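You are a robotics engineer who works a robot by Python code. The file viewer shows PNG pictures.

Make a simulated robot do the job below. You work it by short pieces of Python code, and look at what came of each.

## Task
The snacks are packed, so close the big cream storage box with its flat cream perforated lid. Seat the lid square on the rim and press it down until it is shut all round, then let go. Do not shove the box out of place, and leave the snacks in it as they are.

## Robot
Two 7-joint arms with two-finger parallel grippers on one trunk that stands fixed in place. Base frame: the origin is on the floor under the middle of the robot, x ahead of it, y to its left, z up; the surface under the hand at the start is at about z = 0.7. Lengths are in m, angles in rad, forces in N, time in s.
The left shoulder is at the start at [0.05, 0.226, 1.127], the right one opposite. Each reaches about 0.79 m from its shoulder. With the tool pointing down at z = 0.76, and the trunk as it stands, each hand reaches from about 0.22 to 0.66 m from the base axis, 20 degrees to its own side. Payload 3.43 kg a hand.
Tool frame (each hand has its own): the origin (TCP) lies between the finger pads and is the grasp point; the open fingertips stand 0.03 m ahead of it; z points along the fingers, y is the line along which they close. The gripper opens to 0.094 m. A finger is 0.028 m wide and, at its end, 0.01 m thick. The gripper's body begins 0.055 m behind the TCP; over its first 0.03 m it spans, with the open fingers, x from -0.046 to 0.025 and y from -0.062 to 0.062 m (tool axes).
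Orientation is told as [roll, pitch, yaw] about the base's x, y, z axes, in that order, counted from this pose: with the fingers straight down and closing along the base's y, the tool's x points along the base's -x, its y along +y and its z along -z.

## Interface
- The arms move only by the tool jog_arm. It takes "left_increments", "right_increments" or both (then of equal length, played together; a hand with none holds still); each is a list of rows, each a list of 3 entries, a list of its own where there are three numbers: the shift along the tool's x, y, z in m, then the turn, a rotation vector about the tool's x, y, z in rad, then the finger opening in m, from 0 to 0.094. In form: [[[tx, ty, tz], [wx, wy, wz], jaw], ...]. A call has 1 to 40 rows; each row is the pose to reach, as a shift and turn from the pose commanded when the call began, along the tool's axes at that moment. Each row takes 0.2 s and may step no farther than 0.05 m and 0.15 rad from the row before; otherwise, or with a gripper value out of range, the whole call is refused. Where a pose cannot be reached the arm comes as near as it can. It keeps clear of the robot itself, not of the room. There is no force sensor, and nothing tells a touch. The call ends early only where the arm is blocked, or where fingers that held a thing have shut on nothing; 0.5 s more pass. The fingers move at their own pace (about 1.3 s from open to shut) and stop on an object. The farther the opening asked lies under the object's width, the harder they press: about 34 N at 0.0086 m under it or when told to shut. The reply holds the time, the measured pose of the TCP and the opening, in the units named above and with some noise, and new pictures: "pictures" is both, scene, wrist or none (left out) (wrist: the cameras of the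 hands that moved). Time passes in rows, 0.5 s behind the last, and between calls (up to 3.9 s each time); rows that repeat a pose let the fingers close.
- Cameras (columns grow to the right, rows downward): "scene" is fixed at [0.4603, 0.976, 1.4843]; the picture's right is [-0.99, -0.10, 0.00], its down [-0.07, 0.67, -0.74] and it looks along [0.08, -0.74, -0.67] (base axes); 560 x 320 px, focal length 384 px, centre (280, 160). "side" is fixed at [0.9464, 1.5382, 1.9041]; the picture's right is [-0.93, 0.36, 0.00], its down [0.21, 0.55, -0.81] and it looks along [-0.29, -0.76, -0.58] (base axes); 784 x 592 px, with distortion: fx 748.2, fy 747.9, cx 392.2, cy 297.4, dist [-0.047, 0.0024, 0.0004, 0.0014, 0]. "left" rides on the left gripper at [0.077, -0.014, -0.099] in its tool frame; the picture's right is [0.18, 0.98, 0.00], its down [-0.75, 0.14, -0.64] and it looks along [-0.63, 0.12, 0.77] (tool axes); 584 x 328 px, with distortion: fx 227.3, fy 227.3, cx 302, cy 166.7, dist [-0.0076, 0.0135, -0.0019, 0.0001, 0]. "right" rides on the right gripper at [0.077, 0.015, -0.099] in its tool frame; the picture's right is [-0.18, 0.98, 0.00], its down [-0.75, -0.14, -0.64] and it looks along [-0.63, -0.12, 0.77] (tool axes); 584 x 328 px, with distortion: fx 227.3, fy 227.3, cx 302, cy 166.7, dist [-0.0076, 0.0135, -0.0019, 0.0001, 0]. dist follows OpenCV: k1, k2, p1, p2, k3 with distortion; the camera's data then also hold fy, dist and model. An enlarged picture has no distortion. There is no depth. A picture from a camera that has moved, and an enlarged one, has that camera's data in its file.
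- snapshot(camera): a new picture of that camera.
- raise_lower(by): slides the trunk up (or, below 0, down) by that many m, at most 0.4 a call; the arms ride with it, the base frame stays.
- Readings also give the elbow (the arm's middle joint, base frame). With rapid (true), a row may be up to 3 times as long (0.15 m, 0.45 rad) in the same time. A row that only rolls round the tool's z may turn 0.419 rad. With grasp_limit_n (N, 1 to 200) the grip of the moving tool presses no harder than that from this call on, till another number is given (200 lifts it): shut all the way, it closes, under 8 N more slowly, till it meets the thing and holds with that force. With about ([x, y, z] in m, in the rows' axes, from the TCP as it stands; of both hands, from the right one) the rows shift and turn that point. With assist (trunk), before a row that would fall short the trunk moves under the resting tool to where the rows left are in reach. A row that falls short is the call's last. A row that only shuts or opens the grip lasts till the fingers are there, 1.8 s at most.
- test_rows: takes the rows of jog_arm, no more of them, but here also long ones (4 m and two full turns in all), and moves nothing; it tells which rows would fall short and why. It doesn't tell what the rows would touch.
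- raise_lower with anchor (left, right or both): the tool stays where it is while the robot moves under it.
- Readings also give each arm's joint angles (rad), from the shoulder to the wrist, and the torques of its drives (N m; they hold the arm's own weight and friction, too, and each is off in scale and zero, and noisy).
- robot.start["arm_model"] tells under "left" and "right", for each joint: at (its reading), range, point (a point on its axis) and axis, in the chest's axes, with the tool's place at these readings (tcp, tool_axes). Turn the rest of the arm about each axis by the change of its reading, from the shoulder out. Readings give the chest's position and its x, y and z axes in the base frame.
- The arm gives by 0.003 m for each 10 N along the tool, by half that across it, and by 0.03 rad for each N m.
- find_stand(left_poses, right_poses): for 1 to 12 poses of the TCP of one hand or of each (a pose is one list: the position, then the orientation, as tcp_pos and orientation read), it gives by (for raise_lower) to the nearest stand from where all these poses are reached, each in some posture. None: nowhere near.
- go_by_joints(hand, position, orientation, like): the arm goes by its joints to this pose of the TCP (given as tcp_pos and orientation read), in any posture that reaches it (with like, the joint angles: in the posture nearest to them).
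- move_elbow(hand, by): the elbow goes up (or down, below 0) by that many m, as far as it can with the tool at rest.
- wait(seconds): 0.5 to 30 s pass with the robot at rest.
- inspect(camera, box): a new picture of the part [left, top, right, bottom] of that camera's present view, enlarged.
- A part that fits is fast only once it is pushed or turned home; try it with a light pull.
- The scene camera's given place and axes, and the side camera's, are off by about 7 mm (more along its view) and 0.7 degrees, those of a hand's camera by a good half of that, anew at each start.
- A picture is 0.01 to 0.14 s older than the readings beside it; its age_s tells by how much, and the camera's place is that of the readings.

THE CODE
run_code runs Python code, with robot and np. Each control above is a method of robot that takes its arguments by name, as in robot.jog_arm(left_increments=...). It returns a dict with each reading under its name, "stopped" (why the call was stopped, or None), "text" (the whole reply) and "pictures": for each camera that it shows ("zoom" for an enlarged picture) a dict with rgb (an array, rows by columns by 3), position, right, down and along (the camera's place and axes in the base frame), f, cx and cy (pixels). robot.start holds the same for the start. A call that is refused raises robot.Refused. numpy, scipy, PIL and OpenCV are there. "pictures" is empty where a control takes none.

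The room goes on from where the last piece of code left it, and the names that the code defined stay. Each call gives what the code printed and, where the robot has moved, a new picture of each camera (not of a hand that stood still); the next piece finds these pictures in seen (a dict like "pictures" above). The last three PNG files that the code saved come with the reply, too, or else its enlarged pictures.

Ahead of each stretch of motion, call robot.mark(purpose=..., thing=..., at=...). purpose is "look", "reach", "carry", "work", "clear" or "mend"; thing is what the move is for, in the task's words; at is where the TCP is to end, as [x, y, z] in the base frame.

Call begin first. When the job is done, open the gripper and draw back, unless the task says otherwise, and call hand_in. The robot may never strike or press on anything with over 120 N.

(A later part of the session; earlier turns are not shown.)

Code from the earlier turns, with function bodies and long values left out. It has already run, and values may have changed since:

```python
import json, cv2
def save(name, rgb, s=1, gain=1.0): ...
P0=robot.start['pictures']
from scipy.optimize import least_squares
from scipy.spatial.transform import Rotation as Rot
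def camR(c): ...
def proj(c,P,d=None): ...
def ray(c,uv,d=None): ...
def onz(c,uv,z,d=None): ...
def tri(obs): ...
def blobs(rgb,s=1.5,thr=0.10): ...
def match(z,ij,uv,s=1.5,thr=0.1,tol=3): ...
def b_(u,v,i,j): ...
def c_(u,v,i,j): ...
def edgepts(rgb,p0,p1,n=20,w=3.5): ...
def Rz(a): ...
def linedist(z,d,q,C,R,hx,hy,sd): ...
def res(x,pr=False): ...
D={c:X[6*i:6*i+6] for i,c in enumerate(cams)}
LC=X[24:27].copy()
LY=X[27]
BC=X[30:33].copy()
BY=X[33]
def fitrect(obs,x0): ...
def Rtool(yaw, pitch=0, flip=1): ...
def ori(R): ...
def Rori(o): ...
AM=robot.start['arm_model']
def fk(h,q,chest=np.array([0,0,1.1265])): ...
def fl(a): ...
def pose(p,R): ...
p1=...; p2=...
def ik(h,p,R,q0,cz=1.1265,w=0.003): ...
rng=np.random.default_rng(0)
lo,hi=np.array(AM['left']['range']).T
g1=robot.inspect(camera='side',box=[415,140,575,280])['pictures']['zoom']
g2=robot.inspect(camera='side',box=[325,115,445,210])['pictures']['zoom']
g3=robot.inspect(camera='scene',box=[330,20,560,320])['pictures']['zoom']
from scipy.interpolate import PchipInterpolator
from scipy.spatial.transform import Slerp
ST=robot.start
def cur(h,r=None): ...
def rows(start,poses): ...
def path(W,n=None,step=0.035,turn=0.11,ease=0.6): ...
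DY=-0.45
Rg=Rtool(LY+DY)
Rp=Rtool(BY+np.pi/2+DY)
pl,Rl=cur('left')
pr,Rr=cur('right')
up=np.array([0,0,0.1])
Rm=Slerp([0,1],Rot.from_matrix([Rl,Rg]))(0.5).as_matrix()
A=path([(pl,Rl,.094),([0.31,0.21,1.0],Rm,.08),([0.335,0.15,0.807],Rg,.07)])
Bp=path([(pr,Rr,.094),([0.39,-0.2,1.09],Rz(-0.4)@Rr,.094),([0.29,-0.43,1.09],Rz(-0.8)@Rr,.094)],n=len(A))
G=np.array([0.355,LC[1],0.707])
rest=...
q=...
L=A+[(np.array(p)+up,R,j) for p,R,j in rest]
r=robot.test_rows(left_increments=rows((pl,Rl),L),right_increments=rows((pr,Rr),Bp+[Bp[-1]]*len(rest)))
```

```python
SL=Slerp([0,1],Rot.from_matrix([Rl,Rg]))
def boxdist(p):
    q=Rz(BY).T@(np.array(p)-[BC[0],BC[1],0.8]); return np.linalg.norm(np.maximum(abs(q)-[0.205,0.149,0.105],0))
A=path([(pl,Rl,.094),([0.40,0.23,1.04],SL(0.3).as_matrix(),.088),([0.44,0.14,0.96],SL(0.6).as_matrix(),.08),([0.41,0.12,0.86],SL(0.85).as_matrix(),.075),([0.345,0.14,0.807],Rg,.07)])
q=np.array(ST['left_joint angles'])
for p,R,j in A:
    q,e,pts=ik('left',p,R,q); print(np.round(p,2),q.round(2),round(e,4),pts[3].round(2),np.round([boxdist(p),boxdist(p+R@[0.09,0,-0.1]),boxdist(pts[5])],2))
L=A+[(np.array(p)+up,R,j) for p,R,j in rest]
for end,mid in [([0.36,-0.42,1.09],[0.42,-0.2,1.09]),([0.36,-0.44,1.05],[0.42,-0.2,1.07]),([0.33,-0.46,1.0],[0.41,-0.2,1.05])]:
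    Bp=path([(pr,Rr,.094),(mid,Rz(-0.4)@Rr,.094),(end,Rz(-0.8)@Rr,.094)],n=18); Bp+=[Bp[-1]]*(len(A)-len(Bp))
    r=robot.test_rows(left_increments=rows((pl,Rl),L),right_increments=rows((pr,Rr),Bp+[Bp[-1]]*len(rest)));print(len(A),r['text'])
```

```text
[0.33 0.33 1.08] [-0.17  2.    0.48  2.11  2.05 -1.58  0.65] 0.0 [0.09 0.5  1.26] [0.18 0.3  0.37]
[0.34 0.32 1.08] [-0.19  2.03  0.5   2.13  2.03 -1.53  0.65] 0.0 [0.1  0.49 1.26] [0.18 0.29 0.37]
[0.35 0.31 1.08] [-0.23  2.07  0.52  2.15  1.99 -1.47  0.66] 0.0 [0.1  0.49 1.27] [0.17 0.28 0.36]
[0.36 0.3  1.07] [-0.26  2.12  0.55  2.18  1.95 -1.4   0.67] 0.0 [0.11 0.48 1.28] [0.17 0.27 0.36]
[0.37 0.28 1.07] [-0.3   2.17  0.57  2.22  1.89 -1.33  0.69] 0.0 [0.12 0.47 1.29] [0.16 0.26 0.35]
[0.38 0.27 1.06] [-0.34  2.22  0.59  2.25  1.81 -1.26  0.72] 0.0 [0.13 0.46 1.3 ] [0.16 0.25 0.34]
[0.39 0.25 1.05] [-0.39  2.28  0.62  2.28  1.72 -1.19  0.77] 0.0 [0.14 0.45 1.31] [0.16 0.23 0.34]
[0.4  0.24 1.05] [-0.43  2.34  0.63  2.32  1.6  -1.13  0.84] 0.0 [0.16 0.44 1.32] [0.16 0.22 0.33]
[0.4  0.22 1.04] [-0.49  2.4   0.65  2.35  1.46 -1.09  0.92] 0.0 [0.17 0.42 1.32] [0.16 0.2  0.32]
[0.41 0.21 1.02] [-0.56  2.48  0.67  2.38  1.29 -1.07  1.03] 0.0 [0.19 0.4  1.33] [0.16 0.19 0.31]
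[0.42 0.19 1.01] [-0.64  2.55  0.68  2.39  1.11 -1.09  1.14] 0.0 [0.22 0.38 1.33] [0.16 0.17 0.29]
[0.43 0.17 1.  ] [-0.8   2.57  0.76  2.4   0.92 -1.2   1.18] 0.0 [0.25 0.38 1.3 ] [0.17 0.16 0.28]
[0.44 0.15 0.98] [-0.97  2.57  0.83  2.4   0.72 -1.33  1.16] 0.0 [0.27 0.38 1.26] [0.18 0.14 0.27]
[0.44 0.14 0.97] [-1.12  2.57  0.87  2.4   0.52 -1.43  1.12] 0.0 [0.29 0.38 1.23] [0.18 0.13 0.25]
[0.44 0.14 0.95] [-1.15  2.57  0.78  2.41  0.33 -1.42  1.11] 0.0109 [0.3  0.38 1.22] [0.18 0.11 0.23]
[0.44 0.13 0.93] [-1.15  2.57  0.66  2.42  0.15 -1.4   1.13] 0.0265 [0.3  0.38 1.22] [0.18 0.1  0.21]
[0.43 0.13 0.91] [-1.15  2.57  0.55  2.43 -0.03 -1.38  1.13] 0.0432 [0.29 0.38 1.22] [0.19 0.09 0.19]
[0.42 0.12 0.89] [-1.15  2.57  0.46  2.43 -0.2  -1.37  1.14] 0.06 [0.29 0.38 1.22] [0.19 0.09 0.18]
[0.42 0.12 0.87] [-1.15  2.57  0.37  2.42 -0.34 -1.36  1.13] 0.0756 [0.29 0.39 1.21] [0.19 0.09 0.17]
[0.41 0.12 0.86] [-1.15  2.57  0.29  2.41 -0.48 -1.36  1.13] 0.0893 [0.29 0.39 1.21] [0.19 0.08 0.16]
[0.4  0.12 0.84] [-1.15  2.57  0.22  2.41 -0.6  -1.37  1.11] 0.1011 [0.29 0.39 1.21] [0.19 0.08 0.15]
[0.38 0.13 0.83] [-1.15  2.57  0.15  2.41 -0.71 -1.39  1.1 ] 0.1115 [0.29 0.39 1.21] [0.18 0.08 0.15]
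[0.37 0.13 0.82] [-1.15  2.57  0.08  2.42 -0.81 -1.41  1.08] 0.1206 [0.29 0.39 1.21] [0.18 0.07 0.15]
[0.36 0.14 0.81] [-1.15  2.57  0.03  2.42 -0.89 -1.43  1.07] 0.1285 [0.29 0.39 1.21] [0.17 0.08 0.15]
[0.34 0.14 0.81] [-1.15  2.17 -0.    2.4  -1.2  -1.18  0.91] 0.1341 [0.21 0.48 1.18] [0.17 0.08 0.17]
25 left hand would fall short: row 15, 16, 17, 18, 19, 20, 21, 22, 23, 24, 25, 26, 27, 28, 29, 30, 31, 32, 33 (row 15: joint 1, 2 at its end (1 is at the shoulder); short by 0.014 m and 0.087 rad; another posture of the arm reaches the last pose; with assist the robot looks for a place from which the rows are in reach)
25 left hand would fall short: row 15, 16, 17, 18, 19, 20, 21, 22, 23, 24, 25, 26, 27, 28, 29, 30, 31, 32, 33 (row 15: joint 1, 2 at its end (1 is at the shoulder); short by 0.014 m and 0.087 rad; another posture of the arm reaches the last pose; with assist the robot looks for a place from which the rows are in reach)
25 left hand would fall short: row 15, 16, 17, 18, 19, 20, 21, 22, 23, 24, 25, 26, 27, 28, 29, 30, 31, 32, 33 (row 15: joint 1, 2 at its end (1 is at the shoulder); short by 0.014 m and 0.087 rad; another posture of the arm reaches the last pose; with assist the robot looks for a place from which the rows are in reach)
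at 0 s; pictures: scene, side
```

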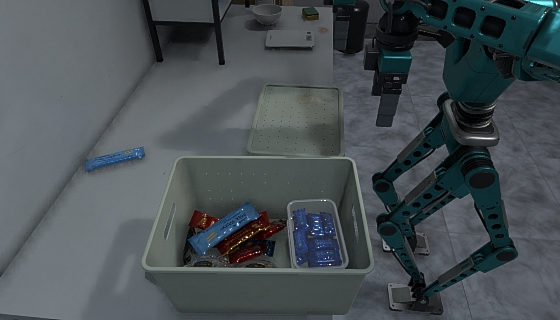

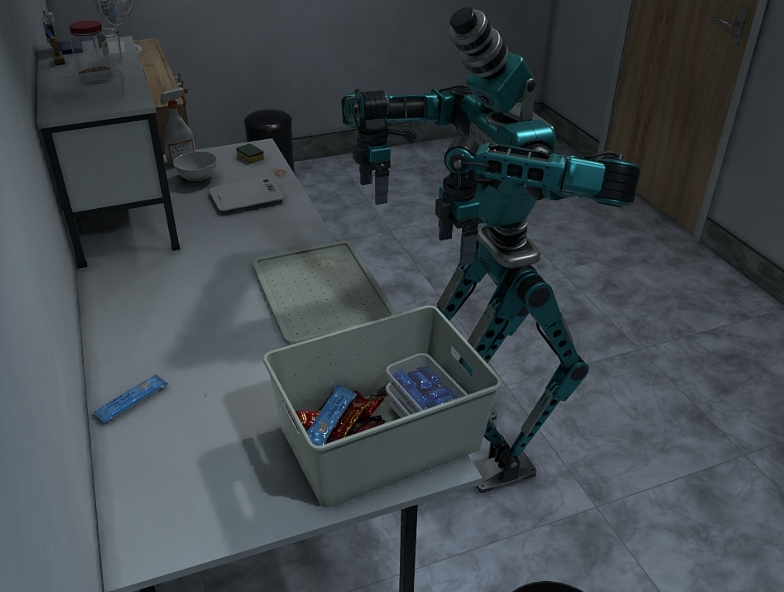

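```python
q0=np.array(ST['left_joint angles'])
PRE=np.array([0.345,0.14,0.807])
qt,e,pts=ik('left',PRE,Rg,np.array([0.3,0.9,-1.5,2.05,-1.3,-1.1,0.5])); print(qt,e,pts[3])
JP=[]
q=q0.copy()
for u in np.linspace(0,1,21)[1:]:
    qq=q0+(qt-q0)*u; p,R,pts=fk('left',qq); U,_,Vt=np.linalg.svd(R);R=U@Vt; JP.append((p,R,0.08))
    q,e,pts2=ik('left',p,R,q)
    print(p.round(2),R[:,2].round(2),pts[3].round(2),np.round([boxdist(p+R[:,2]*.03),boxdist(p+R@[0.09,0,-0.1]),boxdist(pts[5])],2),'|',q.round(2),round(e,3),pts2[3].round(2))
```

```text
[ 0.3515  0.9951 -1.5491  2.0577 -1.4893 -0.9932  0.5673] 1.583739073366748e-05 [0.1132 0.4696 0.9557]
[0.35 0.37 1.06] [ 0.06  0.08 -0.99] [0.08 0.51 1.24] [0.13 0.27 0.34] | [-0.14  1.92  0.38  2.09  1.88 -1.59  0.65] 0.0 [0.08 0.51 1.23]
[0.36 0.4  1.04] [ 0.11  0.17 -0.98] [0.08 0.51 1.22] [0.1  0.24 0.32] | [-0.12  1.86  0.3   2.08  1.7  -1.58  0.65] 0.0 [0.08 0.52 1.21]
[0.37 0.43 1.01] [ 0.15  0.26 -0.95] [0.08 0.52 1.21] [0.08 0.21 0.29] | [-0.11  1.79  0.22  2.08  1.51 -1.56  0.64] 0.0 [0.08 0.52 1.19]
[0.37 0.46 0.99] [ 0.19  0.34 -0.92] [0.07 0.52 1.19] [0.06 0.18 0.26] | [-0.08  1.73  0.12  2.08  1.32 -1.54  0.62] 0.0 [0.07 0.53 1.17]
[0.38 0.48 0.97] [ 0.23  0.42 -0.88] [0.07 0.53 1.17] [0.04 0.15 0.23] | [-0.02  1.71 -0.03  2.08  1.16 -1.48  0.62] 0.0 [0.07 0.53 1.17]
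[0.38 0.5  0.95] [ 0.27  0.49 -0.83] [0.07 0.53 1.16] [0.02 0.13 0.2 ] | [-0.03  1.71 -0.13  2.08  1.01 -1.4   0.64] 0.0 [0.07 0.53 1.17]
[0.39 0.51 0.93] [ 0.31  0.55 -0.77] [0.07 0.53 1.14] [0.   0.1  0.17] | [-0.09  1.68 -0.16  2.08  0.84 -1.36  0.66] 0.0 [0.07 0.53 1.16]
[0.39 0.52 0.91] [ 0.36  0.6  -0.71] [0.07 0.53 1.13] [0.   0.09 0.14] | [-0.13  1.6  -0.17  2.08  0.65 -1.35  0.63] 0.0 [0.07 0.53 1.13]
[0.4  0.52 0.89] [ 0.43  0.62 -0.65] [0.07 0.53 1.11] [0.   0.07 0.12] | [-0.13  1.51 -0.22  2.07  0.46 -1.35  0.59] 0.0 [0.07 0.53 1.1 ]
[0.41 0.51 0.88] [ 0.5   0.63 -0.59] [0.07 0.53 1.09] [0.   0.07 0.09] | [-0.12  1.43 -0.28  2.07  0.27 -1.32  0.55] 0.0 [0.06 0.53 1.08]
[0.41 0.5  0.86] [ 0.58  0.62 -0.53] [0.07 0.53 1.08] [0.   0.06 0.08] | [-0.12  1.36 -0.35  2.07  0.09 -1.28  0.51] 0.0 [0.06 0.52 1.05]
[0.42 0.48 0.85] [ 0.66  0.58 -0.47] [0.07 0.52 1.06] [0.   0.06 0.07] | [-0.12  1.29 -0.41  2.07 -0.09 -1.23  0.48] 0.0 [0.06 0.52 1.03]
[0.42 0.45 0.83] [ 0.75  0.52 -0.41] [0.08 0.52 1.05] [0.   0.05 0.07] | [-0.12  1.23 -0.48  2.07 -0.27 -1.18  0.45] 0.0 [0.05 0.51 1.02]
[0.43 0.42 0.82] [ 0.83  0.43 -0.36] [0.08 0.51 1.03] [0.   0.05 0.09] | [-0.12  1.17 -0.54  2.07 -0.45 -1.11  0.43] 0.0 [0.05 0.5  1.  ]
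[0.43 0.38 0.81] [ 0.9   0.32 -0.3 ] [0.09 0.51 1.02] [0.   0.05 0.1 ] | [-0.12  1.12 -0.61  2.07 -0.63 -1.04  0.42] 0.0 [0.05 0.49 0.98]
[0.42 0.33 0.81] [ 0.95  0.19 -0.25] [0.09 0.5  1.  ] [0.   0.04 0.12] | [-0.12  1.07 -0.68  2.06 -0.81 -0.97  0.42] 0.0 [0.05 0.49 0.97]
[0.41 0.29 0.8 ] [ 0.98  0.05 -0.19] [0.1  0.49 0.99] [0.03 0.05 0.14] | [-0.13  1.02 -0.75  2.06 -1.   -0.89  0.43] 0.0 [0.04 0.48 0.96]
[0.4  0.24 0.8 ] [ 0.99 -0.11 -0.13] [0.1  0.49 0.98] [0.08 0.05 0.16] | [-0.12  0.98 -0.82  2.06 -1.2  -0.82  0.45] 0.0 [0.04 0.47 0.94]
[0.37 0.19 0.8 ] [ 0.96 -0.27 -0.07] [0.11 0.48 0.97] [0.13 0.06 0.18] | [-0.12  0.94 -0.91  2.06 -1.42 -0.76  0.5 ] 0.0 [0.04 0.46 0.94]
[0.35 0.14 0.81] [ 0.9  -0.43 -0.  ] [0.11 0.47 0.96] [0.18 0.08 0.2 ] | [-0.09  0.92 -1.01  2.06 -1.64 -0.72  0.57] 0.0 [0.04 0.46 0.93]
at 0 s; pictures: none, as the robot has not moved
```

```python
import time
KM={h:(np.array(AM[h]['at']),np.array(AM[h]['point']),np.array(AM[h]['axis'])/np.linalg.norm(AM[h]['axis'],axis=1,keepdims=True),np.array(AM[h]['tcp']),np.array(AM[h]['tool_axes']).T,np.array(AM[h]['range'])) for h in AM}
def fkj(h,q,cz=1.1265):
    at,P,AX,tcp,TA,_=KM[h];R=np.eye(3);t=np.array([0,0,cz]);pts=np.zeros((7,3));ax=np.zeros((7,3))
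    for i in range(7):
        pts[i]=R@P[i]+t;ax[i]=R@AX[i];Ri=cv2.Rodrigues(AX[i]*(q[i]-at[i]))[0];t=t+R@(P[i]-Ri@P[i]);R=R@Ri
    p=R@tcp+t; return p,R@TA,pts,np.vstack([np.cross(ax,p-pts).T,ax.T])
def dls(h,p,R,q,cz=1.1265,it=4):
    rg=KM[h][5]
    for i in range(it):
        P,RR,pts,J=fkj(h,q,cz); e=np.r_[p-P,cv2.Rodrigues(R@RR.T)[0].ravel()]
        if np.linalg.norm(e)<1e-3:break
        q=np.clip(q+J.T@np.linalg.solve(J@J.T+1e-5*np.eye(6),e),rg[:,0],rg[:,1])
    return q,np.linalg.norm(e),pts
def mk(x):
    W=[(pl,Rl,.094)]
    for i,u in enumerate((0.3,0.6,0.85)):
        W.append((x[6*i:6*i+3],Rot.from_rotvec(x[6*i+3:6*i+6]).as_matrix()@SL(u).as_matrix(),.094-.024*u))
    return path(W+[(PRE,Rg,.07)])
def cost(x,pr_=False):
    A=mk(x);q=q0.copy();c=0;pp=pl;rg=KM['left'][5]
    for p,R,j in A:
        qn,e,pts=dls('left',p,R,q);c+=np.linalg.norm(p-pp)+0.05*np.linalg.norm(qn-q)+e*(e>2e-3)*3;q=qn;pp=p
        c+=np.maximum(0,0.2-np.minimum(q-rg[:,0],rg[:,1]-q)).sum()
        cl=[boxdist(p+R@[0,0.06,0.03]),boxdist(p+R@[0,-0.06,0.03]),boxdist(p+R@[0.1,-0.014,-0.11]),boxdist(pts[5])-0.06]
        c+=10*np.maximum(0,0.06-np.array(cl)).sum()
        if pr_:print(p.round(2),q.round(2),round(e,3),pts[3].round(2),np.round(cl,2))
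    return c+0.01*len(A)
best=np.r_[0.45,0.30,1.05,0,0,0,0.47,0.19,0.98,0,0,0,0.41,0.13,0.87,0,0,0];bc=cost(best);t0=time.time();n=0
sc=np.tile([.02,.02,.02,.12,.12,.12],3)
while time.time()-t0<25:
    x=best+rng.normal(size=18)*sc*rng.choice([0.3,1,2])*(rng.random(18)<0.4);c=cost(x);n+=1
    if c<bc:best,bc=x,c
print(n,bc,best);cost(best,True)
A=mk(best)
Bp=path([(pr,Rr,.094),([0.42,-0.2,1.08],Rz(-0.4)@Rr,.094),([0.35,-0.44,1.06],Rz(-0.8)@Rr,.094)],n=18); Bp+=[Bp[-1]]*(len(A)-len(Bp))
L=A+[(np.array(p)+up,R,j) for p,R,j in rest]
r=robot.test_rows(left_increments=rows((pl,Rl),L),right_increments=rows((pr,Rr),Bp+[Bp[-1]]*len(rest)));print(len(A),r['text'])
```

```text
1080 1.089386753040255 [ 0.3572  0.3123  1.0777 -0.4272 -0.1319 -0.594   0.4069  0.2598  1.018  -0.3343  0.3617 -0.602   0.4358  0.0732  0.9182  0.0354  0.1648 -0.6216]
[0.33 0.34 1.08] [-0.12  1.95  0.46  2.1   2.05 -1.61  0.63] 0.001 [0.08 0.5  1.24] [0.15 0.16 0.31 0.31]
[0.33 0.34 1.08] [-0.1   1.91  0.46  2.12  2.02 -1.61  0.6 ] 0.001 [0.08 0.51 1.23] [0.15 0.16 0.31 0.31]
[0.33 0.34 1.08] [-0.08  1.87  0.46  2.14  2.   -1.61  0.56] 0.0 [0.08 0.51 1.22] [0.15 0.16 0.31 0.31]
[0.33 0.34 1.08] [-0.05  1.82  0.46  2.16  1.96 -1.61  0.52] 0.0 [0.07 0.52 1.21] [0.15 0.16 0.31 0.31]
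[0.33 0.34 1.08] [-0.02  1.76  0.46  2.18  1.93 -1.61  0.47] 0.0 [0.07 0.52 1.19] [0.15 0.16 0.3  0.31]
[0.33 0.33 1.08] [ 0.01  1.69  0.46  2.2   1.9  -1.62  0.41] 0.0 [0.07 0.53 1.17] [0.15 0.16 0.3  0.31]
[0.33 0.33 1.08] [ 0.04  1.61  0.47  2.22  1.86 -1.63  0.34] 0.0 [0.07 0.53 1.15] [0.15 0.16 0.29 0.31]
[0.34 0.33 1.08] [ 0.06  1.53  0.49  2.24  1.82 -1.64  0.27] 0.0 [0.07 0.53 1.12] [0.15 0.16 0.28 0.3 ]
[0.34 0.33 1.08] [ 0.08  1.44  0.51  2.25  1.79 -1.65  0.18] 0.0 [0.07 0.53 1.1 ] [0.15 0.16 0.27 0.3 ]
[0.34 0.33 1.08] [ 0.08  1.36  0.53  2.26  1.77 -1.65  0.08] 0.0 [0.07 0.52 1.07] [0.15 0.16 0.26 0.29]
[0.35 0.32 1.08] [ 0.08  1.29  0.55  2.27  1.75 -1.63 -0.03] 0.0 [0.07 0.52 1.05] [0.15 0.16 0.24 0.28]
[0.35 0.32 1.08] [ 0.08  1.22  0.56  2.27  1.74 -1.61 -0.14] 0.0 [0.07 0.51 1.03] [0.15 0.16 0.23 0.28]
[0.36 0.31 1.08] [ 0.08  1.15  0.57  2.26  1.74 -1.59 -0.27] 0.0 [0.08 0.51 1.02] [0.16 0.16 0.21 0.26]
[0.36 0.31 1.07] [ 0.09  1.13  0.53  2.25  1.73 -1.55 -0.4 ] 0.0 [0.08 0.5  1.01] [0.16 0.15 0.19 0.25]
[0.38 0.29 1.06] [ 0.11  1.12  0.41  2.24  1.69 -1.46 -0.54] 0.0 [0.08 0.5  1.  ] [0.15 0.13 0.17 0.23]
[0.4  0.28 1.03] [ 0.16  1.11  0.25  2.22  1.63 -1.36 -0.67] 0.0 [0.09 0.5  1.  ] [0.13 0.11 0.14 0.2 ]
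[0.41 0.26 1.02] [ 0.2   1.08  0.13  2.21  1.57 -1.29 -0.79] 0.0 [0.1  0.49 0.99] [0.13 0.11 0.11 0.18]
[0.41 0.23 1.  ] [ 0.19  1.02  0.04  2.26  1.45 -1.2  -0.86] 0.0 [0.1  0.49 0.98] [0.14 0.12 0.09 0.16]
[0.42 0.2  0.99] [ 0.22  0.95 -0.08  2.29  1.31 -1.13 -0.9 ] 0.0 [0.11 0.47 0.96] [0.16 0.14 0.08 0.14]
[0.43 0.16 0.98] [ 0.25  0.87 -0.21  2.31  1.15 -1.06 -0.95] 0.0 [0.12 0.46 0.94] [0.19 0.17 0.06 0.12]
[0.43 0.13 0.96] [ 0.27  0.78 -0.32  2.31  1.   -1.   -1.01] 0.0 [0.13 0.44 0.92] [0.22 0.2  0.06 0.1 ]
[0.43 0.1  0.95] [ 0.26  0.71 -0.41  2.29  0.89 -0.93 -1.1 ] 0.0 [0.13 0.42 0.9 ] [0.25 0.23 0.07 0.09]
[0.43 0.08 0.94] [ 0.25  0.67 -0.48  2.25  0.82 -0.83 -1.2 ] 0.0 [0.13 0.41 0.89] [0.27 0.25 0.08 0.08]
[0.44 0.07 0.92] [ 0.22  0.67 -0.52  2.21  0.81 -0.71 -1.33] 0.0 [0.12 0.41 0.89] [0.27 0.26 0.09 0.07]
[0.43 0.07 0.91] [ 0.14  0.65 -0.53  2.2   0.7  -0.62 -1.37] 0.0 [0.1  0.4  0.88] [0.27 0.26 0.09 0.07]
[0.43 0.08 0.89] [ 0.02  0.6  -0.5   2.2   0.53 -0.53 -1.38] 0.0 [0.07 0.39 0.87] [0.26 0.25 0.08 0.07]
[0.41 0.09 0.87] [-0.12  0.56 -0.46  2.2   0.4  -0.42 -1.4 ] 0.0 [0.04 0.38 0.86] [0.25 0.24 0.08 0.08]
[0.4  0.1  0.86] [-0.25  0.52 -0.42  2.19  0.3  -0.29 -1.43] 0.0 [0.   0.37 0.86] [0.23 0.23 0.07 0.1 ]
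[0.38 0.11 0.84] [-0.36  0.48 -0.38  2.17  0.23 -0.16 -1.47] 0.0 [-0.03  0.36  0.86] [0.22 0.22 0.06 0.11]
[0.37 0.12 0.83] [-0.45  0.45 -0.35  2.13  0.18 -0.03 -1.5 ] 0.0 [-0.05  0.35  0.87] [0.21 0.21 0.06 0.12]
[0.36 0.13 0.82] [-0.52  0.43 -0.32  2.09  0.16  0.08 -1.52] 0.0 [-0.07  0.35  0.88] [0.19 0.19 0.07 0.13]
[0.34 0.14 0.81] [-0.57  0.41 -0.29  2.06  0.14  0.18 -1.54] 0.0 [-0.09  0.34  0.88] [0.18 0.18 0.08 0.14]
32 left hand would fall short: row 36, 37, 38, 39, 40 (row 36: joint 5, 7 at its end (1 is at the shoulder); short by 0.013 m and 0.017 rad; another posture of the arm reaches the last pose; with assist the robot looks for a place from which the rows are in reach)
at 0 s; pictures: scene, side
```

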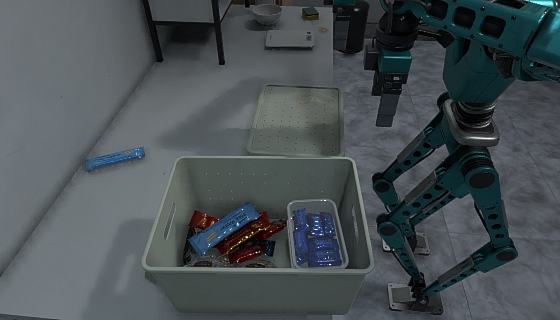

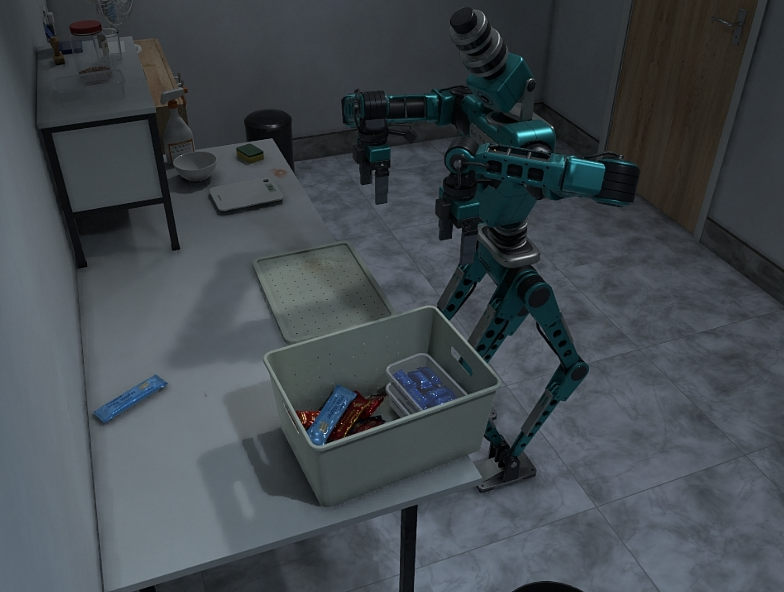

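```python
def mk(x):
    W=[(pl,Rl,.094)]
    for i,u in enumerate((0.3,0.6,0.85)):
        W.append((x[6*i:6*i+3],Rot.from_rotvec(x[6*i+3:6*i+6]).as_matrix()@SL(u).as_matrix(),.094-.024*u))
    return path(W+[(PRE,Rtool(np.clip(x[18],-0.45,0.0)),.07)])
def cost(x,pr_=False):
    A=mk(x);q=q0.copy();c=0;pp=pl;rg=KM['left'][5];st=[]
    for p,R,j in A:
        qn,e,pts=dls('left',p,R,q);st.append(np.linalg.norm(p-pp));c+=st[-1]+0.05*np.linalg.norm(qn-q)+e*(e>2e-3)*3;q=qn;pp=p
        c+=np.maximum(0,0.2-np.minimum(q-rg[:,0],rg[:,1]-q)).sum()+max(0,q[5]+0.6)*0.3
        cl=[boxdist(p+R@[0,0.06,0.03]),boxdist(p+R@[0,-0.06,0.03]),boxdist(p+R@[0.1,-0.014,-0.11]),boxdist(pts[5])-0.06]
        c+=10*np.maximum(0,0.06-np.array(cl)).sum()
        if pr_:print(p.round(2),q.round(2),round(e,3),pts[3].round(2),np.round(cl,2))
    return c+0.01*len(A)+4*max(0,0.11-pts[3][0])+10*np.std(st)
PRE=np.array([0.345,0.135,0.807])
best=np.r_[0.41,0.32,1.06,-.2,0,-.5,0.46,0.22,1.0,-.2,.2,-.3,0.43,0.12,0.89,0,0,0,-0.1];bc=cost(best);t0=time.time();n=0
sc=np.r_[np.tile([.02,.02,.02,.12,.12,.12],3),.1]
while time.time()-t0<45:
    x=best+rng.normal(size=19)*sc*rng.choice([0.3,1,2])*(rng.random(19)<0.4);c=cost(x);n+=1
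    if c<bc:best,bc=x,c
print(n,bc,best);cost(best,True)
A=mk(best)
Bp=path([(pr,Rr,.094),([0.42,-0.2,1.08],Rz(-0.4)@Rr,.094),([0.35,-0.44,1.06],Rz(-0.8)@Rr,.094)],n=18); Bp+=[Bp[-1]]*(len(A)-len(Bp))
L=(A+[(np.array(p)+up,R,j) for p,R,j in rest])[:40]
r=robot.test_rows(left_increments=rows((pl,Rl),L),right_increments=rows((pr,Rr),(Bp+[Bp[-1]]*len(rest))[:40]));print(len(A),r['text'])
```

```text
1837 1.0808604095097698 [ 0.3702  0.2875  1.0248 -0.7498  0.0109 -0.0486  0.438   0.2114  0.9248 -0.0097  0.5583 -0.2773  0.4102  0.1519  0.8421  0.4175  0.3637  0.2847
  0.0174]
[0.33 0.33 1.08] [-0.13  1.94  0.46  2.1   2.05 -1.6   0.65] 0.0 [0.08 0.51 1.24] [0.15 0.15 0.31 0.31]
[0.33 0.33 1.08] [-0.12  1.91  0.46  2.12  2.03 -1.57  0.64] 0.001 [0.08 0.51 1.23] [0.14 0.15 0.31 0.3 ]
[0.34 0.33 1.07] [-0.11  1.86  0.45  2.15  2.   -1.54  0.62] 0.001 [0.08 0.51 1.22] [0.13 0.15 0.3  0.3 ]
[0.34 0.32 1.07] [-0.09  1.8   0.45  2.17  1.96 -1.51  0.61] 0.0 [0.07 0.52 1.2 ] [0.13 0.15 0.29 0.29]
[0.34 0.32 1.06] [-0.07  1.73  0.44  2.2   1.92 -1.48  0.59] 0.0 [0.07 0.52 1.18] [0.12 0.15 0.28 0.28]
[0.35 0.31 1.06] [-0.06  1.64  0.43  2.22  1.87 -1.46  0.56] 0.0 [0.07 0.53 1.16] [0.11 0.15 0.26 0.27]
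[0.35 0.31 1.05] [-0.05  1.54  0.43  2.25  1.81 -1.44  0.52] 0.0 [0.07 0.53 1.13] [0.1  0.15 0.25 0.26]
[0.36 0.3  1.04] [-0.05  1.43  0.44  2.27  1.75 -1.42  0.47] 0.0 [0.07 0.53 1.09] [0.1  0.15 0.23 0.25]
[0.36 0.3  1.03] [-0.06  1.32  0.45  2.29  1.7  -1.39  0.41] 0.0 [0.06 0.52 1.06] [0.09 0.15 0.21 0.23]
[0.37 0.29 1.03] [-0.09  1.21  0.46  2.3   1.65 -1.35  0.32] 0.0 [0.06 0.51 1.03] [0.08 0.14 0.19 0.21]
[0.38 0.28 1.02] [-0.05  1.27  0.35  2.3   1.63 -1.28  0.25] 0.0 [0.06 0.52 1.04] [0.07 0.14 0.18 0.2 ]
[0.38 0.27 1.01] [ 0.05  1.4   0.15  2.29  1.62 -1.17  0.19] 0.0 [0.07 0.53 1.08] [0.07 0.13 0.16 0.2 ]
[0.39 0.27 1.  ] [ 0.35  1.32 -0.14  2.27  1.52 -1.26  0.14] 0.0 [0.1  0.52 1.06] [0.06 0.12 0.15 0.19]
[0.4  0.26 0.99] [ 0.49  1.23 -0.29  2.26  1.42 -1.34  0.07] 0.001 [0.12 0.51 1.04] [0.06 0.12 0.14 0.18]
[0.41 0.25 0.97] [ 0.57  1.15 -0.39  2.24  1.32 -1.41 -0.01] 0.0 [0.14 0.5  1.03] [0.06 0.12 0.12 0.17]
[0.42 0.24 0.96] [ 0.63  1.08 -0.47  2.22  1.23 -1.46 -0.09] 0.0 [0.15 0.49 1.02] [0.07 0.12 0.11 0.16]
[0.43 0.23 0.95] [ 0.67  1.03 -0.55  2.21  1.14 -1.49 -0.17] 0.0 [0.17 0.48 1.01] [0.07 0.12 0.1  0.15]
[0.44 0.22 0.94] [ 0.7   0.98 -0.63  2.2   1.05 -1.52 -0.24] 0.0 [0.18 0.47 1.  ] [0.08 0.12 0.09 0.15]
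[0.44 0.21 0.93] [ 0.72  0.94 -0.7   2.21  0.96 -1.54 -0.31] 0.0 [0.19 0.46 0.99] [0.09 0.12 0.08 0.14]
[0.44 0.2  0.91] [ 0.71  0.91 -0.78  2.25  0.79 -1.55 -0.3 ] 0.0 [0.19 0.46 0.99] [0.1  0.13 0.07 0.13]
[0.43 0.19 0.9 ] [ 0.7   0.87 -0.87  2.28  0.6  -1.56 -0.29] 0.0 [0.19 0.45 0.98] [0.11 0.13 0.07 0.13]
[0.43 0.18 0.89] [ 0.68  0.83 -0.97  2.3   0.39 -1.58 -0.28] 0.0 [0.19 0.44 0.96] [0.13 0.14 0.06 0.13]
[0.43 0.17 0.87] [ 0.65  0.79 -1.08  2.31  0.19 -1.61 -0.27] 0.0 [0.19 0.43 0.95] [0.14 0.14 0.07 0.13]
[0.42 0.16 0.86] [ 0.63  0.75 -1.18  2.29  0.   -1.63 -0.27] 0.0 [0.19 0.42 0.94] [0.15 0.14 0.08 0.14]
[0.41 0.16 0.85] [ 0.61  0.72 -1.27  2.27 -0.17 -1.65 -0.27] 0.0 [0.19 0.41 0.93] [0.16 0.15 0.09 0.15]
[0.41 0.15 0.84] [ 0.59  0.7  -1.34  2.25 -0.32 -1.66 -0.26] 0.0 [0.19 0.41 0.93] [0.17 0.15 0.1  0.16]
[0.4  0.15 0.83] [ 0.55  0.72 -1.4   2.23 -0.47 -1.6  -0.19] 0.0 [0.18 0.41 0.92] [0.17 0.15 0.1  0.17]
[0.39 0.14 0.83] [ 0.51  0.73 -1.45  2.21 -0.62 -1.56 -0.11] 0.0 [0.17 0.41 0.92] [0.17 0.16 0.11 0.17]
[0.38 0.14 0.82] [ 0.48  0.73 -1.49  2.18 -0.76 -1.53 -0.03] 0.0 [0.16 0.41 0.91] [0.17 0.16 0.12 0.18]
[0.38 0.14 0.82] [ 0.44  0.74 -1.53  2.15 -0.89 -1.51  0.05] 0.0 [0.15 0.41 0.91] [0.17 0.17 0.12 0.19]
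[0.37 0.14 0.81] [ 0.42  0.74 -1.56  2.12 -1.   -1.51  0.11] 0.0 [0.15 0.41 0.91] [0.17 0.17 0.13 0.19]
[0.36 0.14 0.81] [ 0.4   0.73 -1.59  2.09 -1.1  -1.51  0.17] 0.0 [0.14 0.41 0.91] [0.17 0.17 0.14 0.2 ]
[0.35 0.14 0.81] [ 0.38  0.73 -1.61  2.06 -1.18 -1.52  0.23] 0.0 [0.14 0.41 0.9 ] [0.17 0.17 0.14 0.2 ]
[0.34 0.14 0.81] [ 0.37  0.73 -1.63  2.03 -1.24 -1.53  0.27] 0.0 [0.14 0.41 0.9 ] [0.17 0.17 0.14 0.21]
34 every row is in reach
at 0 s; pictures: scene, side
```

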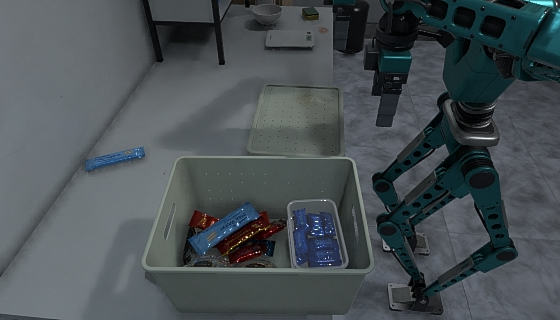

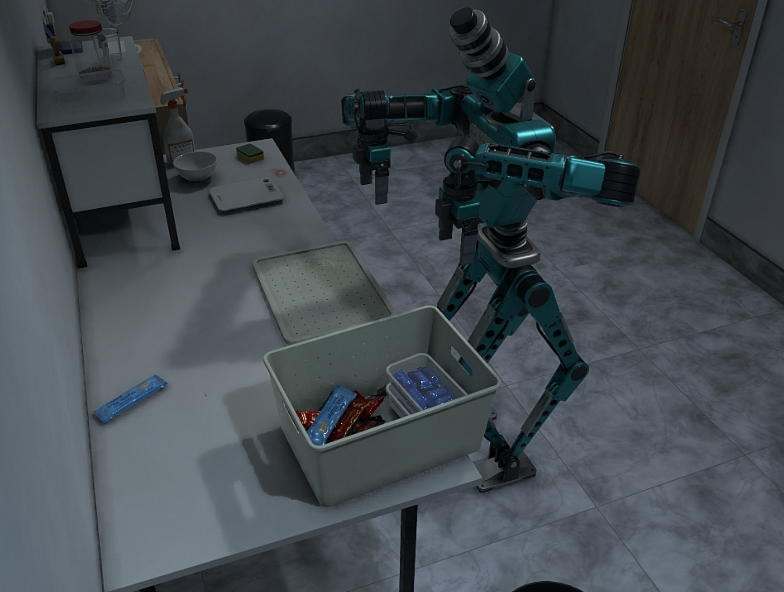

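```python
def show(r):
    global ST; ST=r
    print('stopped:',r['stopped']); print(r['text'])
W=[(pl,Rl,.094)]+[(best[6*i:6*i+3],Rot.from_rotvec(best[6*i+3:6*i+6]).as_matrix()@SL(u).as_matrix(),.094-.03*u) for i,u in enumerate((0.3,0.6,0.85))]+[(PRE,Rtool(0),.064)]
A=path(W,n=29,ease=0.5)
Bp=path([(pr,Rr,.094),([0.42,-0.2,1.08],Rz(-0.4)@Rr,.094),([0.33,-0.46,1.06],Rz(-0.8)@Rr,.094)],n=19); Bp+=[Bp[-1]]*(len(A)-len(Bp))
t=robot.test_rows(left_increments=rows((pl,Rl),A),right_increments=rows((pr,Rr),Bp))['text'];print(t)
if t.startswith('every'):
    robot.mark(purpose='reach',thing='flat cream perforated lid',at=fl(G))
    show(robot.jog_arm(left_increments=rows((pl,Rl),A),right_increments=rows((pr,Rr),Bp)))
```

```text
every row is in reach
stopped: None
clock: 6.4
left_tcp_pos: [0.346, 0.1343, 0.8083]
left_orientation: [1.571, 0.0, -1.568]
left_opening: 0.0639
left_joint angles: [0.335, 0.728, -1.59, 2.032, -1.257, -1.503, 0.258]
left_joint torques: [6.46, 2.13, 0.97, 3.62, -0.87, -0.33, 0.04]
left_elbow: [0.1269, 0.413, 0.9017]
right_tcp_pos: [0.3285, -0.4605, 1.0614]
right_orientation: [0.004, -0.007, -0.797]
right_opening: 0.0939
right_joint angles: [1.843, 1.576, -1.422, 1.881, 1.702, -1.967, 1.129]
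right_joint torques: [4.78, -3.44, 4.82, 1.33, -0.15, 0.47, -0.15]
right_elbow: [0.0672, -0.5289, 1.1354]
left joints allow a turn about the tool's z of: [3.491, -2.793]
right joints allow a turn about the tool's z of: [1.745, -4.014]
trunk travel left (down, up): [-0.155, 0.112]
chest position: [-0.0004, 0.0001, 1.1261]
chest axes: [[1.0, 0.0, -0.0001], [0.0, 1.0, 0.0001], [0.0001, -0.0001, 1.0]]
at 6 s; pictures: scene, right, left, side
```

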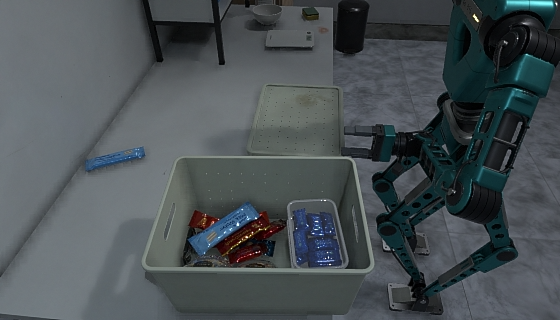

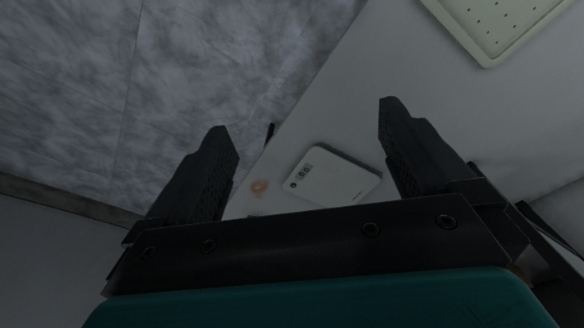

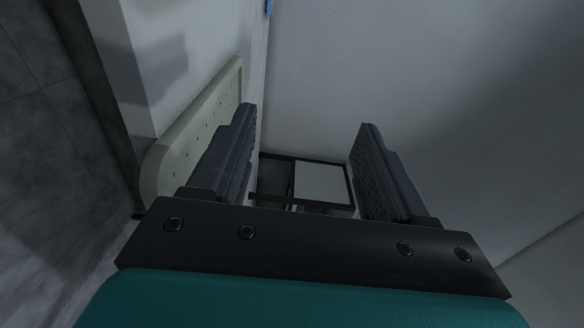

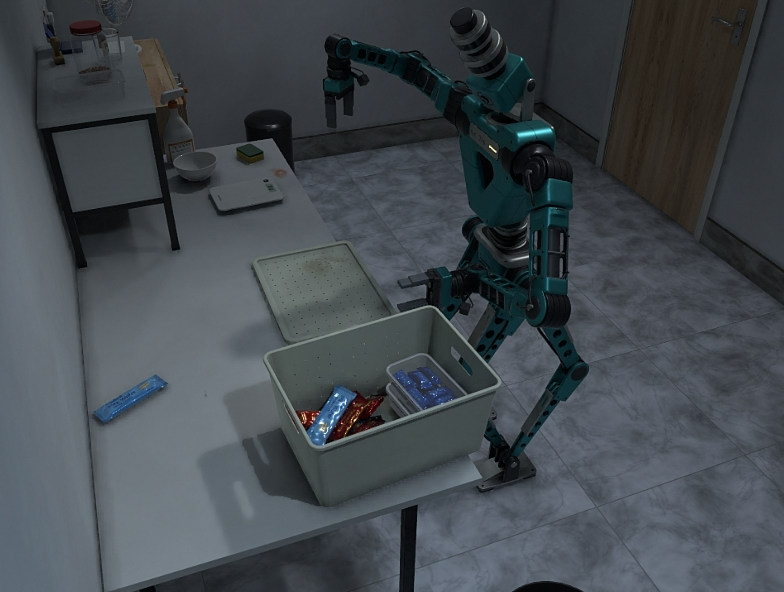

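```python
def rrect(hx,hy,r,z=0,n=8):
    out=[]
    for k,(sx,sy) in enumerate([(1,1),(-1,1),(-1,-1),(1,-1)]):
        a=np.linspace(k*np.pi/2,(k+1)*np.pi/2,n); out.append(np.c_[sx*(hx-r)+r*np.cos(a),sy*(hy-r)+r*np.sin(a),np.full(n,z)])
    o=np.vstack(out); return np.vstack([o,o[:1]])
def dens(P,n=12):
    return np.vstack([np.linspace(a,b,n) for a,b in zip(P[:-1],P[1:])])
def overlay(z,cam,curves,s=1.5,gain=1.8):
    a=cv2.resize(np.clip(z['rgb']*float(gain),0,255).astype(np.uint8),None,fx=s,fy=s,interpolation=cv2.INTER_CUBIC)
    for P,col in curves:
        P=dens(np.array(P)); P=P[(P-z['position'])@z['along']>0.02]
        if len(P)<2: continue
        uv=np.clip(proj(z,P,D[cam])*s-0.5,-5000,5000); cv2.polylines(a,[(uv*16).astype(np.int32)],False,col,1,cv2.LINE_AA,4)
    return a
def fingers(h='left'):
    p,R=cur(h);o=ST[h+'_opening']/2;c=[]
    for sg in(1,-1):
        c.append((p+np.array([[.014,sg*o,.03],[-.014,sg*o,.03],[-.014,sg*(o+.01),.03],[.014,sg*(o+.01),.03],[.014,sg*o,.03],[.014,sg*o,-.04]])@R.T,(255,0,0)))
    return c
def lidcurves(C,R): return [(C+rrect(.1528,.2075,.025,z)@R.T,(255,255,0)) for z in(.0067,-.0055)]
def zoomat(cam,P,w,c=None):
    c=c or (P0[cam] if cam in('side','scene') else seen[cam]); u,v=proj(c,P,D[cam])[0]; H,Wd=P0[cam]['rgb'].shape[:2]; h=w*H/Wd
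    l=int(np.clip(u-w/2,0,Wd-w));t=int(np.clip(v-h/2,0,H-h))
    z=robot.inspect(camera=cam,box=[l,t,int(l+w),int(t+h)])['pictures']['zoom'];z['cam']=cam;return z
p,R=cur('left')
cv=fingers()+lidcurves(LC,Rz(LY))+[([[0.393,-.5,.701],[.393,.4,.701]],(0,255,255))]
save('a.png',overlay(zoomat('side',p,100),'side',cv,1.2));save('b.png',overlay(zoomat('scene',p,90),'scene',cv));save('c.png',overlay(zoomat('left',[.39,.1,.71],300),'left',cv,2))
```

```text
at 6 s; pictures: a.png, b.png, c.png
```

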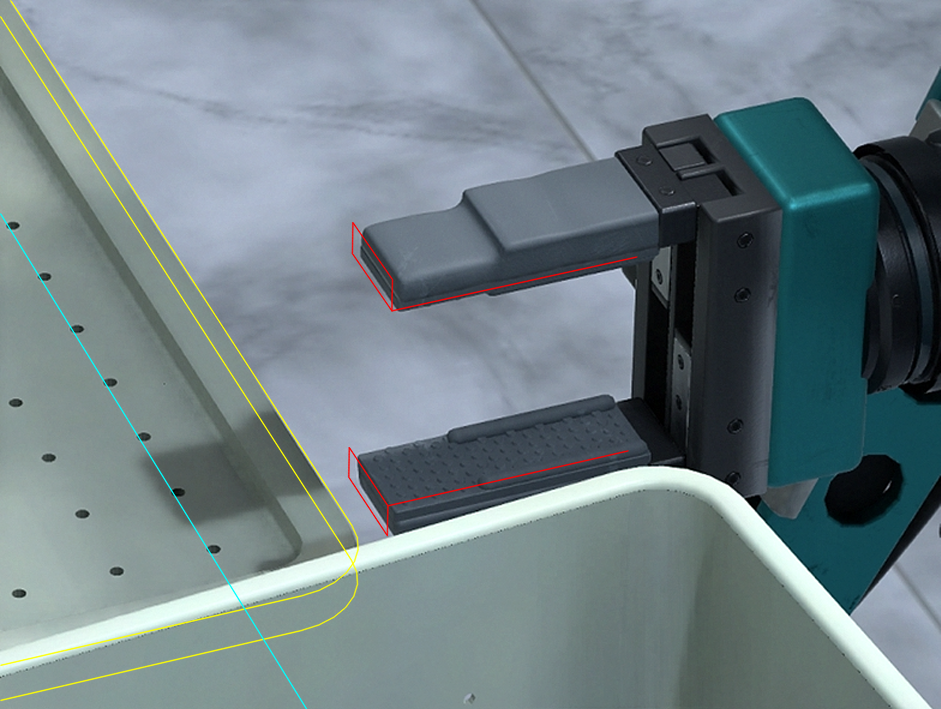

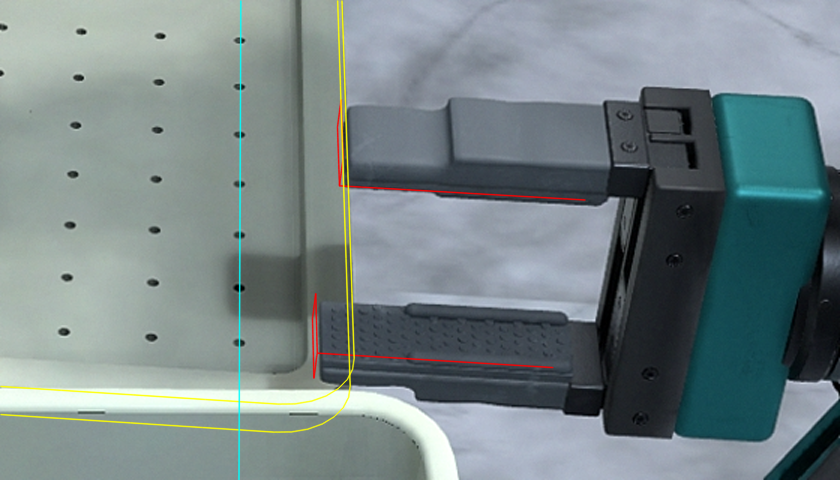

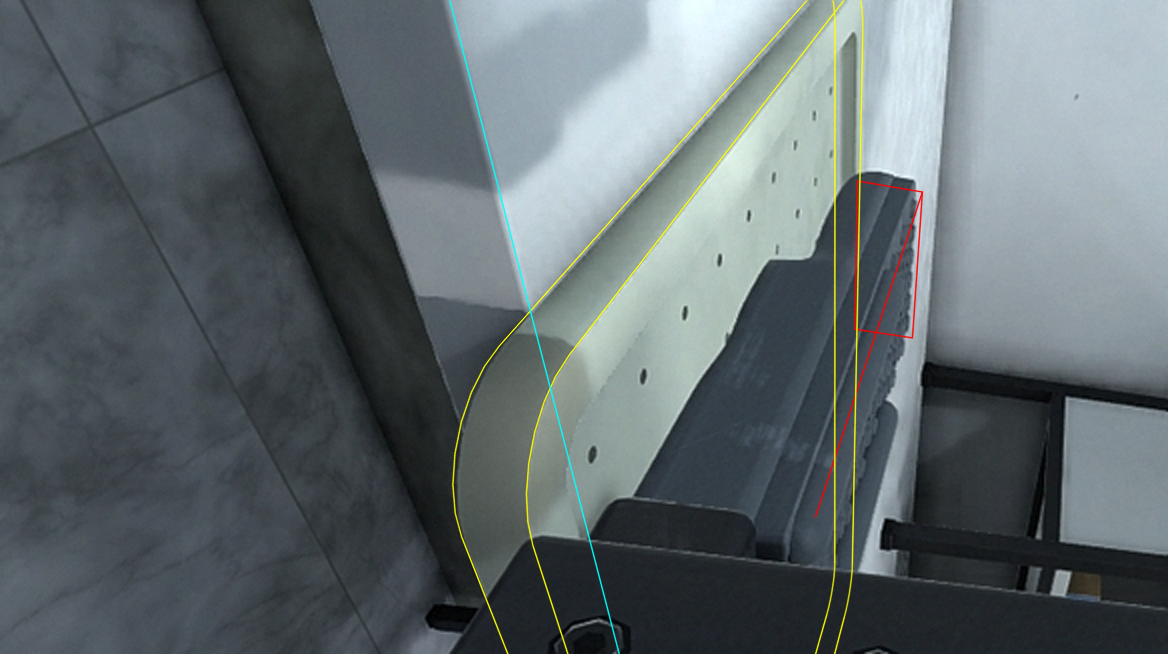

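```python
show(robot.raise_lower(by=-0.1))
s0=cur('left')
for dy in(-0.2,-0.3,-0.4,-0.5):
    Rg=Rtool(LY+dy); Rp=Rtool(BY+np.pi/2+dy)
    S=path([(s0[0],s0[1],.064),([0.35,0.03,0.707],Rg,.06),(G,Rg,.05)])
    T=S+[([0.39,-0.1,0.80],Rg,.01),([0.47,-0.05,0.95],Rtool(dy+0.1),.01),([0.56,0.15,0.96],Rtool(dy+0.85),.01),([0.565,0.318,0.95],Rp,.01),([0.565,0.318,0.915],Rp,.01),([0.565,0.26,0.915],Rp,.01)]
    print(dy,len(S),robot.test_rows(left_increments=rows(s0,T))['text'])
```

```text
stopped: None
clock: 8.2
left_tcp_pos: [0.3446, 0.1344, 0.7087]
left_orientation: [1.575, 0.003, -1.57]
left_opening: 0.0639
left_joint angles: [0.344, 0.73, -1.599, 2.035, -1.253, -1.508, 0.258]
left_joint torques: [5.72, 1.58, 1.12, 3.55, -0.9, -0.34, 0.05]
left_elbow: [0.1298, 0.4128, 0.802]
right_tcp_pos: [0.3288, -0.461, 0.9626]
right_orientation: [0.004, -0.007, -0.797]
right_opening: 0.0939
right_joint angles: [1.936, 1.574, -1.513, 1.88, 1.702, -1.969, 1.129]
right_joint torques: [4.22, -3.95, 4.31, 1.71, -0.21, 0.39, -0.24]
right_elbow: [0.0645, -0.5289, 1.0331]
trunk travel left (down, up): [-0.055, 0.212]
chest position: [-0.0007, -0.0008, 1.0276]
chest axes: [[1.0, 0.0, 0.0], [0.0, 1.0, 0.0], [0.0, 0.0, 1.0]]
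-0.2 9 every row is in reach
-0.3 9 every row is in reach
-0.4 10 every row is in reach
-0.5 11 every row is in reach
at 8 s; pictures: scene, right, left, side
```

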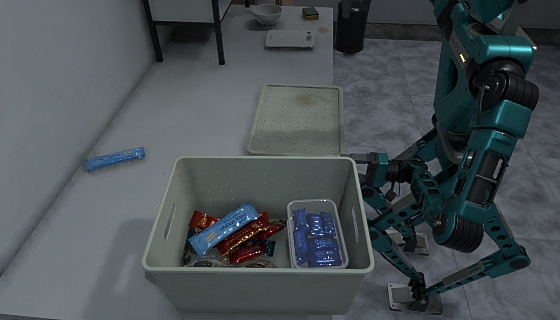

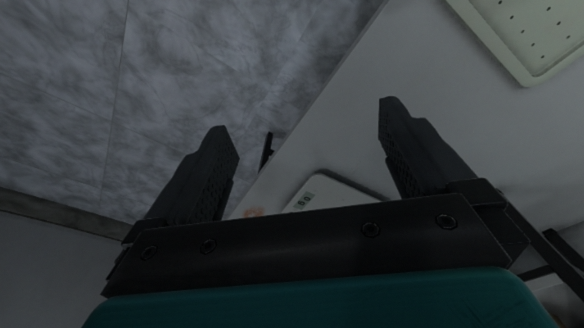

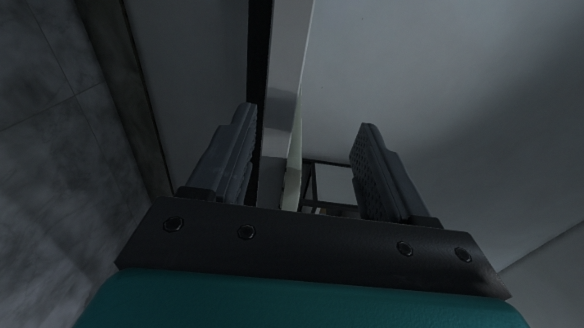

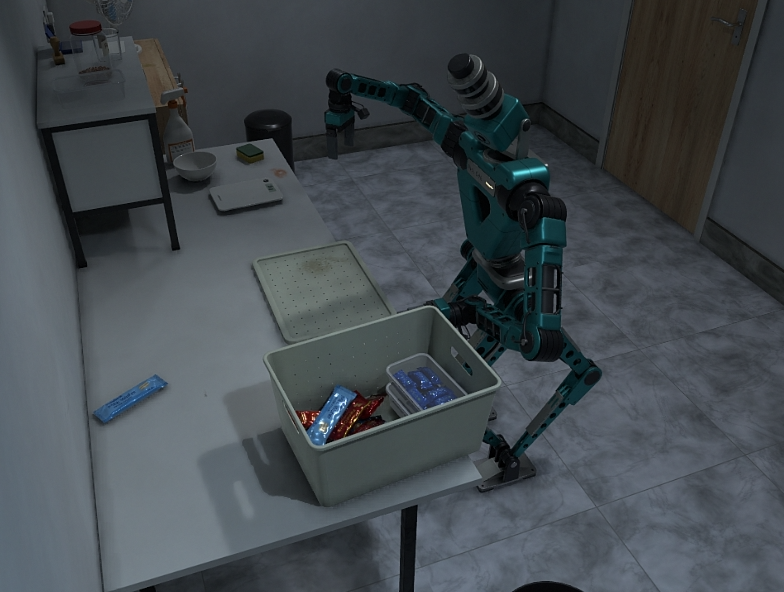

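```python
dy=-0.25; Rg=Rtool(LY+dy); Rp=Rtool(BY+np.pi/2+dy)
G=np.array([0.3535,LC[1]+0.003,0.7065])
S=path([(s0[0],s0[1],.064),([0.349,0.02,0.707],Rtool(-0.2),.056),(G,Rg,.04)],n=12)
for pt in(-0.15,0.12):
    Rq=Rot.from_rotvec(Rz(BY)@[-pt,0,0]).as_matrix()@Rp
    T=S+[([0.39,-0.1,0.80],Rg,.01),([0.47,-0.05,0.95],Rtool(dy+0.1),.01),([0.56,0.15,0.96],Rtool(dy+0.85),.01),([0.565,0.318,0.95],Rq,.01),([0.565,0.318,0.915],Rq,.01),([0.565,0.26,0.915],Rq,.01)]
    print(robot.test_rows(left_increments=rows(s0,T))['text'])
robot.mark(purpose='reach',thing='flat cream perforated lid',at=fl(G))
show(robot.jog_arm(left_increments=rows(s0,S),pictures='wrist'))
p,R=cur('left')
cv=fingers()+lidcurves(LC,Rz(LY))+[([[0.393,-.5,.701],[.393,.4,.701]],(0,255,255))]
save('a.png',overlay(zoomat('side',p,100),'side',cv,1.2));save('b.png',overlay(zoomat('scene',p,90),'scene',cv));save('c.png',overlay(zoomat('left',p+R[:,2]*.02,200,ST['pictures']['left']),'left',cv,2))
```

```text
every row is in reach
every row is in reach
stopped: None
clock: 10.9
left_tcp_pos: [0.3548, -0.1036, 0.7074]
left_orientation: [1.564, -0.003, -1.82]
left_opening: 0.0411
left_joint angles: [0.4, 0.098, -1.614, 1.613, -1.183, -1.34, 0.072]
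left_joint torques: [8.05, -3.72, 1.25, 4.35, -0.8, -0.11, 0.03]
left_elbow: [0.1689, 0.2386, 0.7455]
right_tcp_pos: [0.329, -0.4605, 0.9631]
right_orientation: [0.002, -0.007, -0.797]
right_opening: 0.0939
right_joint angles: [1.934, 1.578, -1.515, 1.881, 1.7, -1.965, 1.127]
right_joint torques: [4.78, -3.95, 4.96, 1.16, -0.09, 0.37, -0.19]
right_elbow: [0.0645, -0.5289, 1.0331]
left joints allow a turn about the tool's z of: [3.84, -1.745]
trunk travel left (down, up): [-0.055, 0.212]
chest position: [0.0002, 0.0003, 1.0287]
chest axes: [[1.0, 0.0, 0.0], [0.0, 1.0, 0.0], [0.0, 0.0, 1.0]]
at 11 s; pictures: scene, left, side, a.png, b.png, c.png
```

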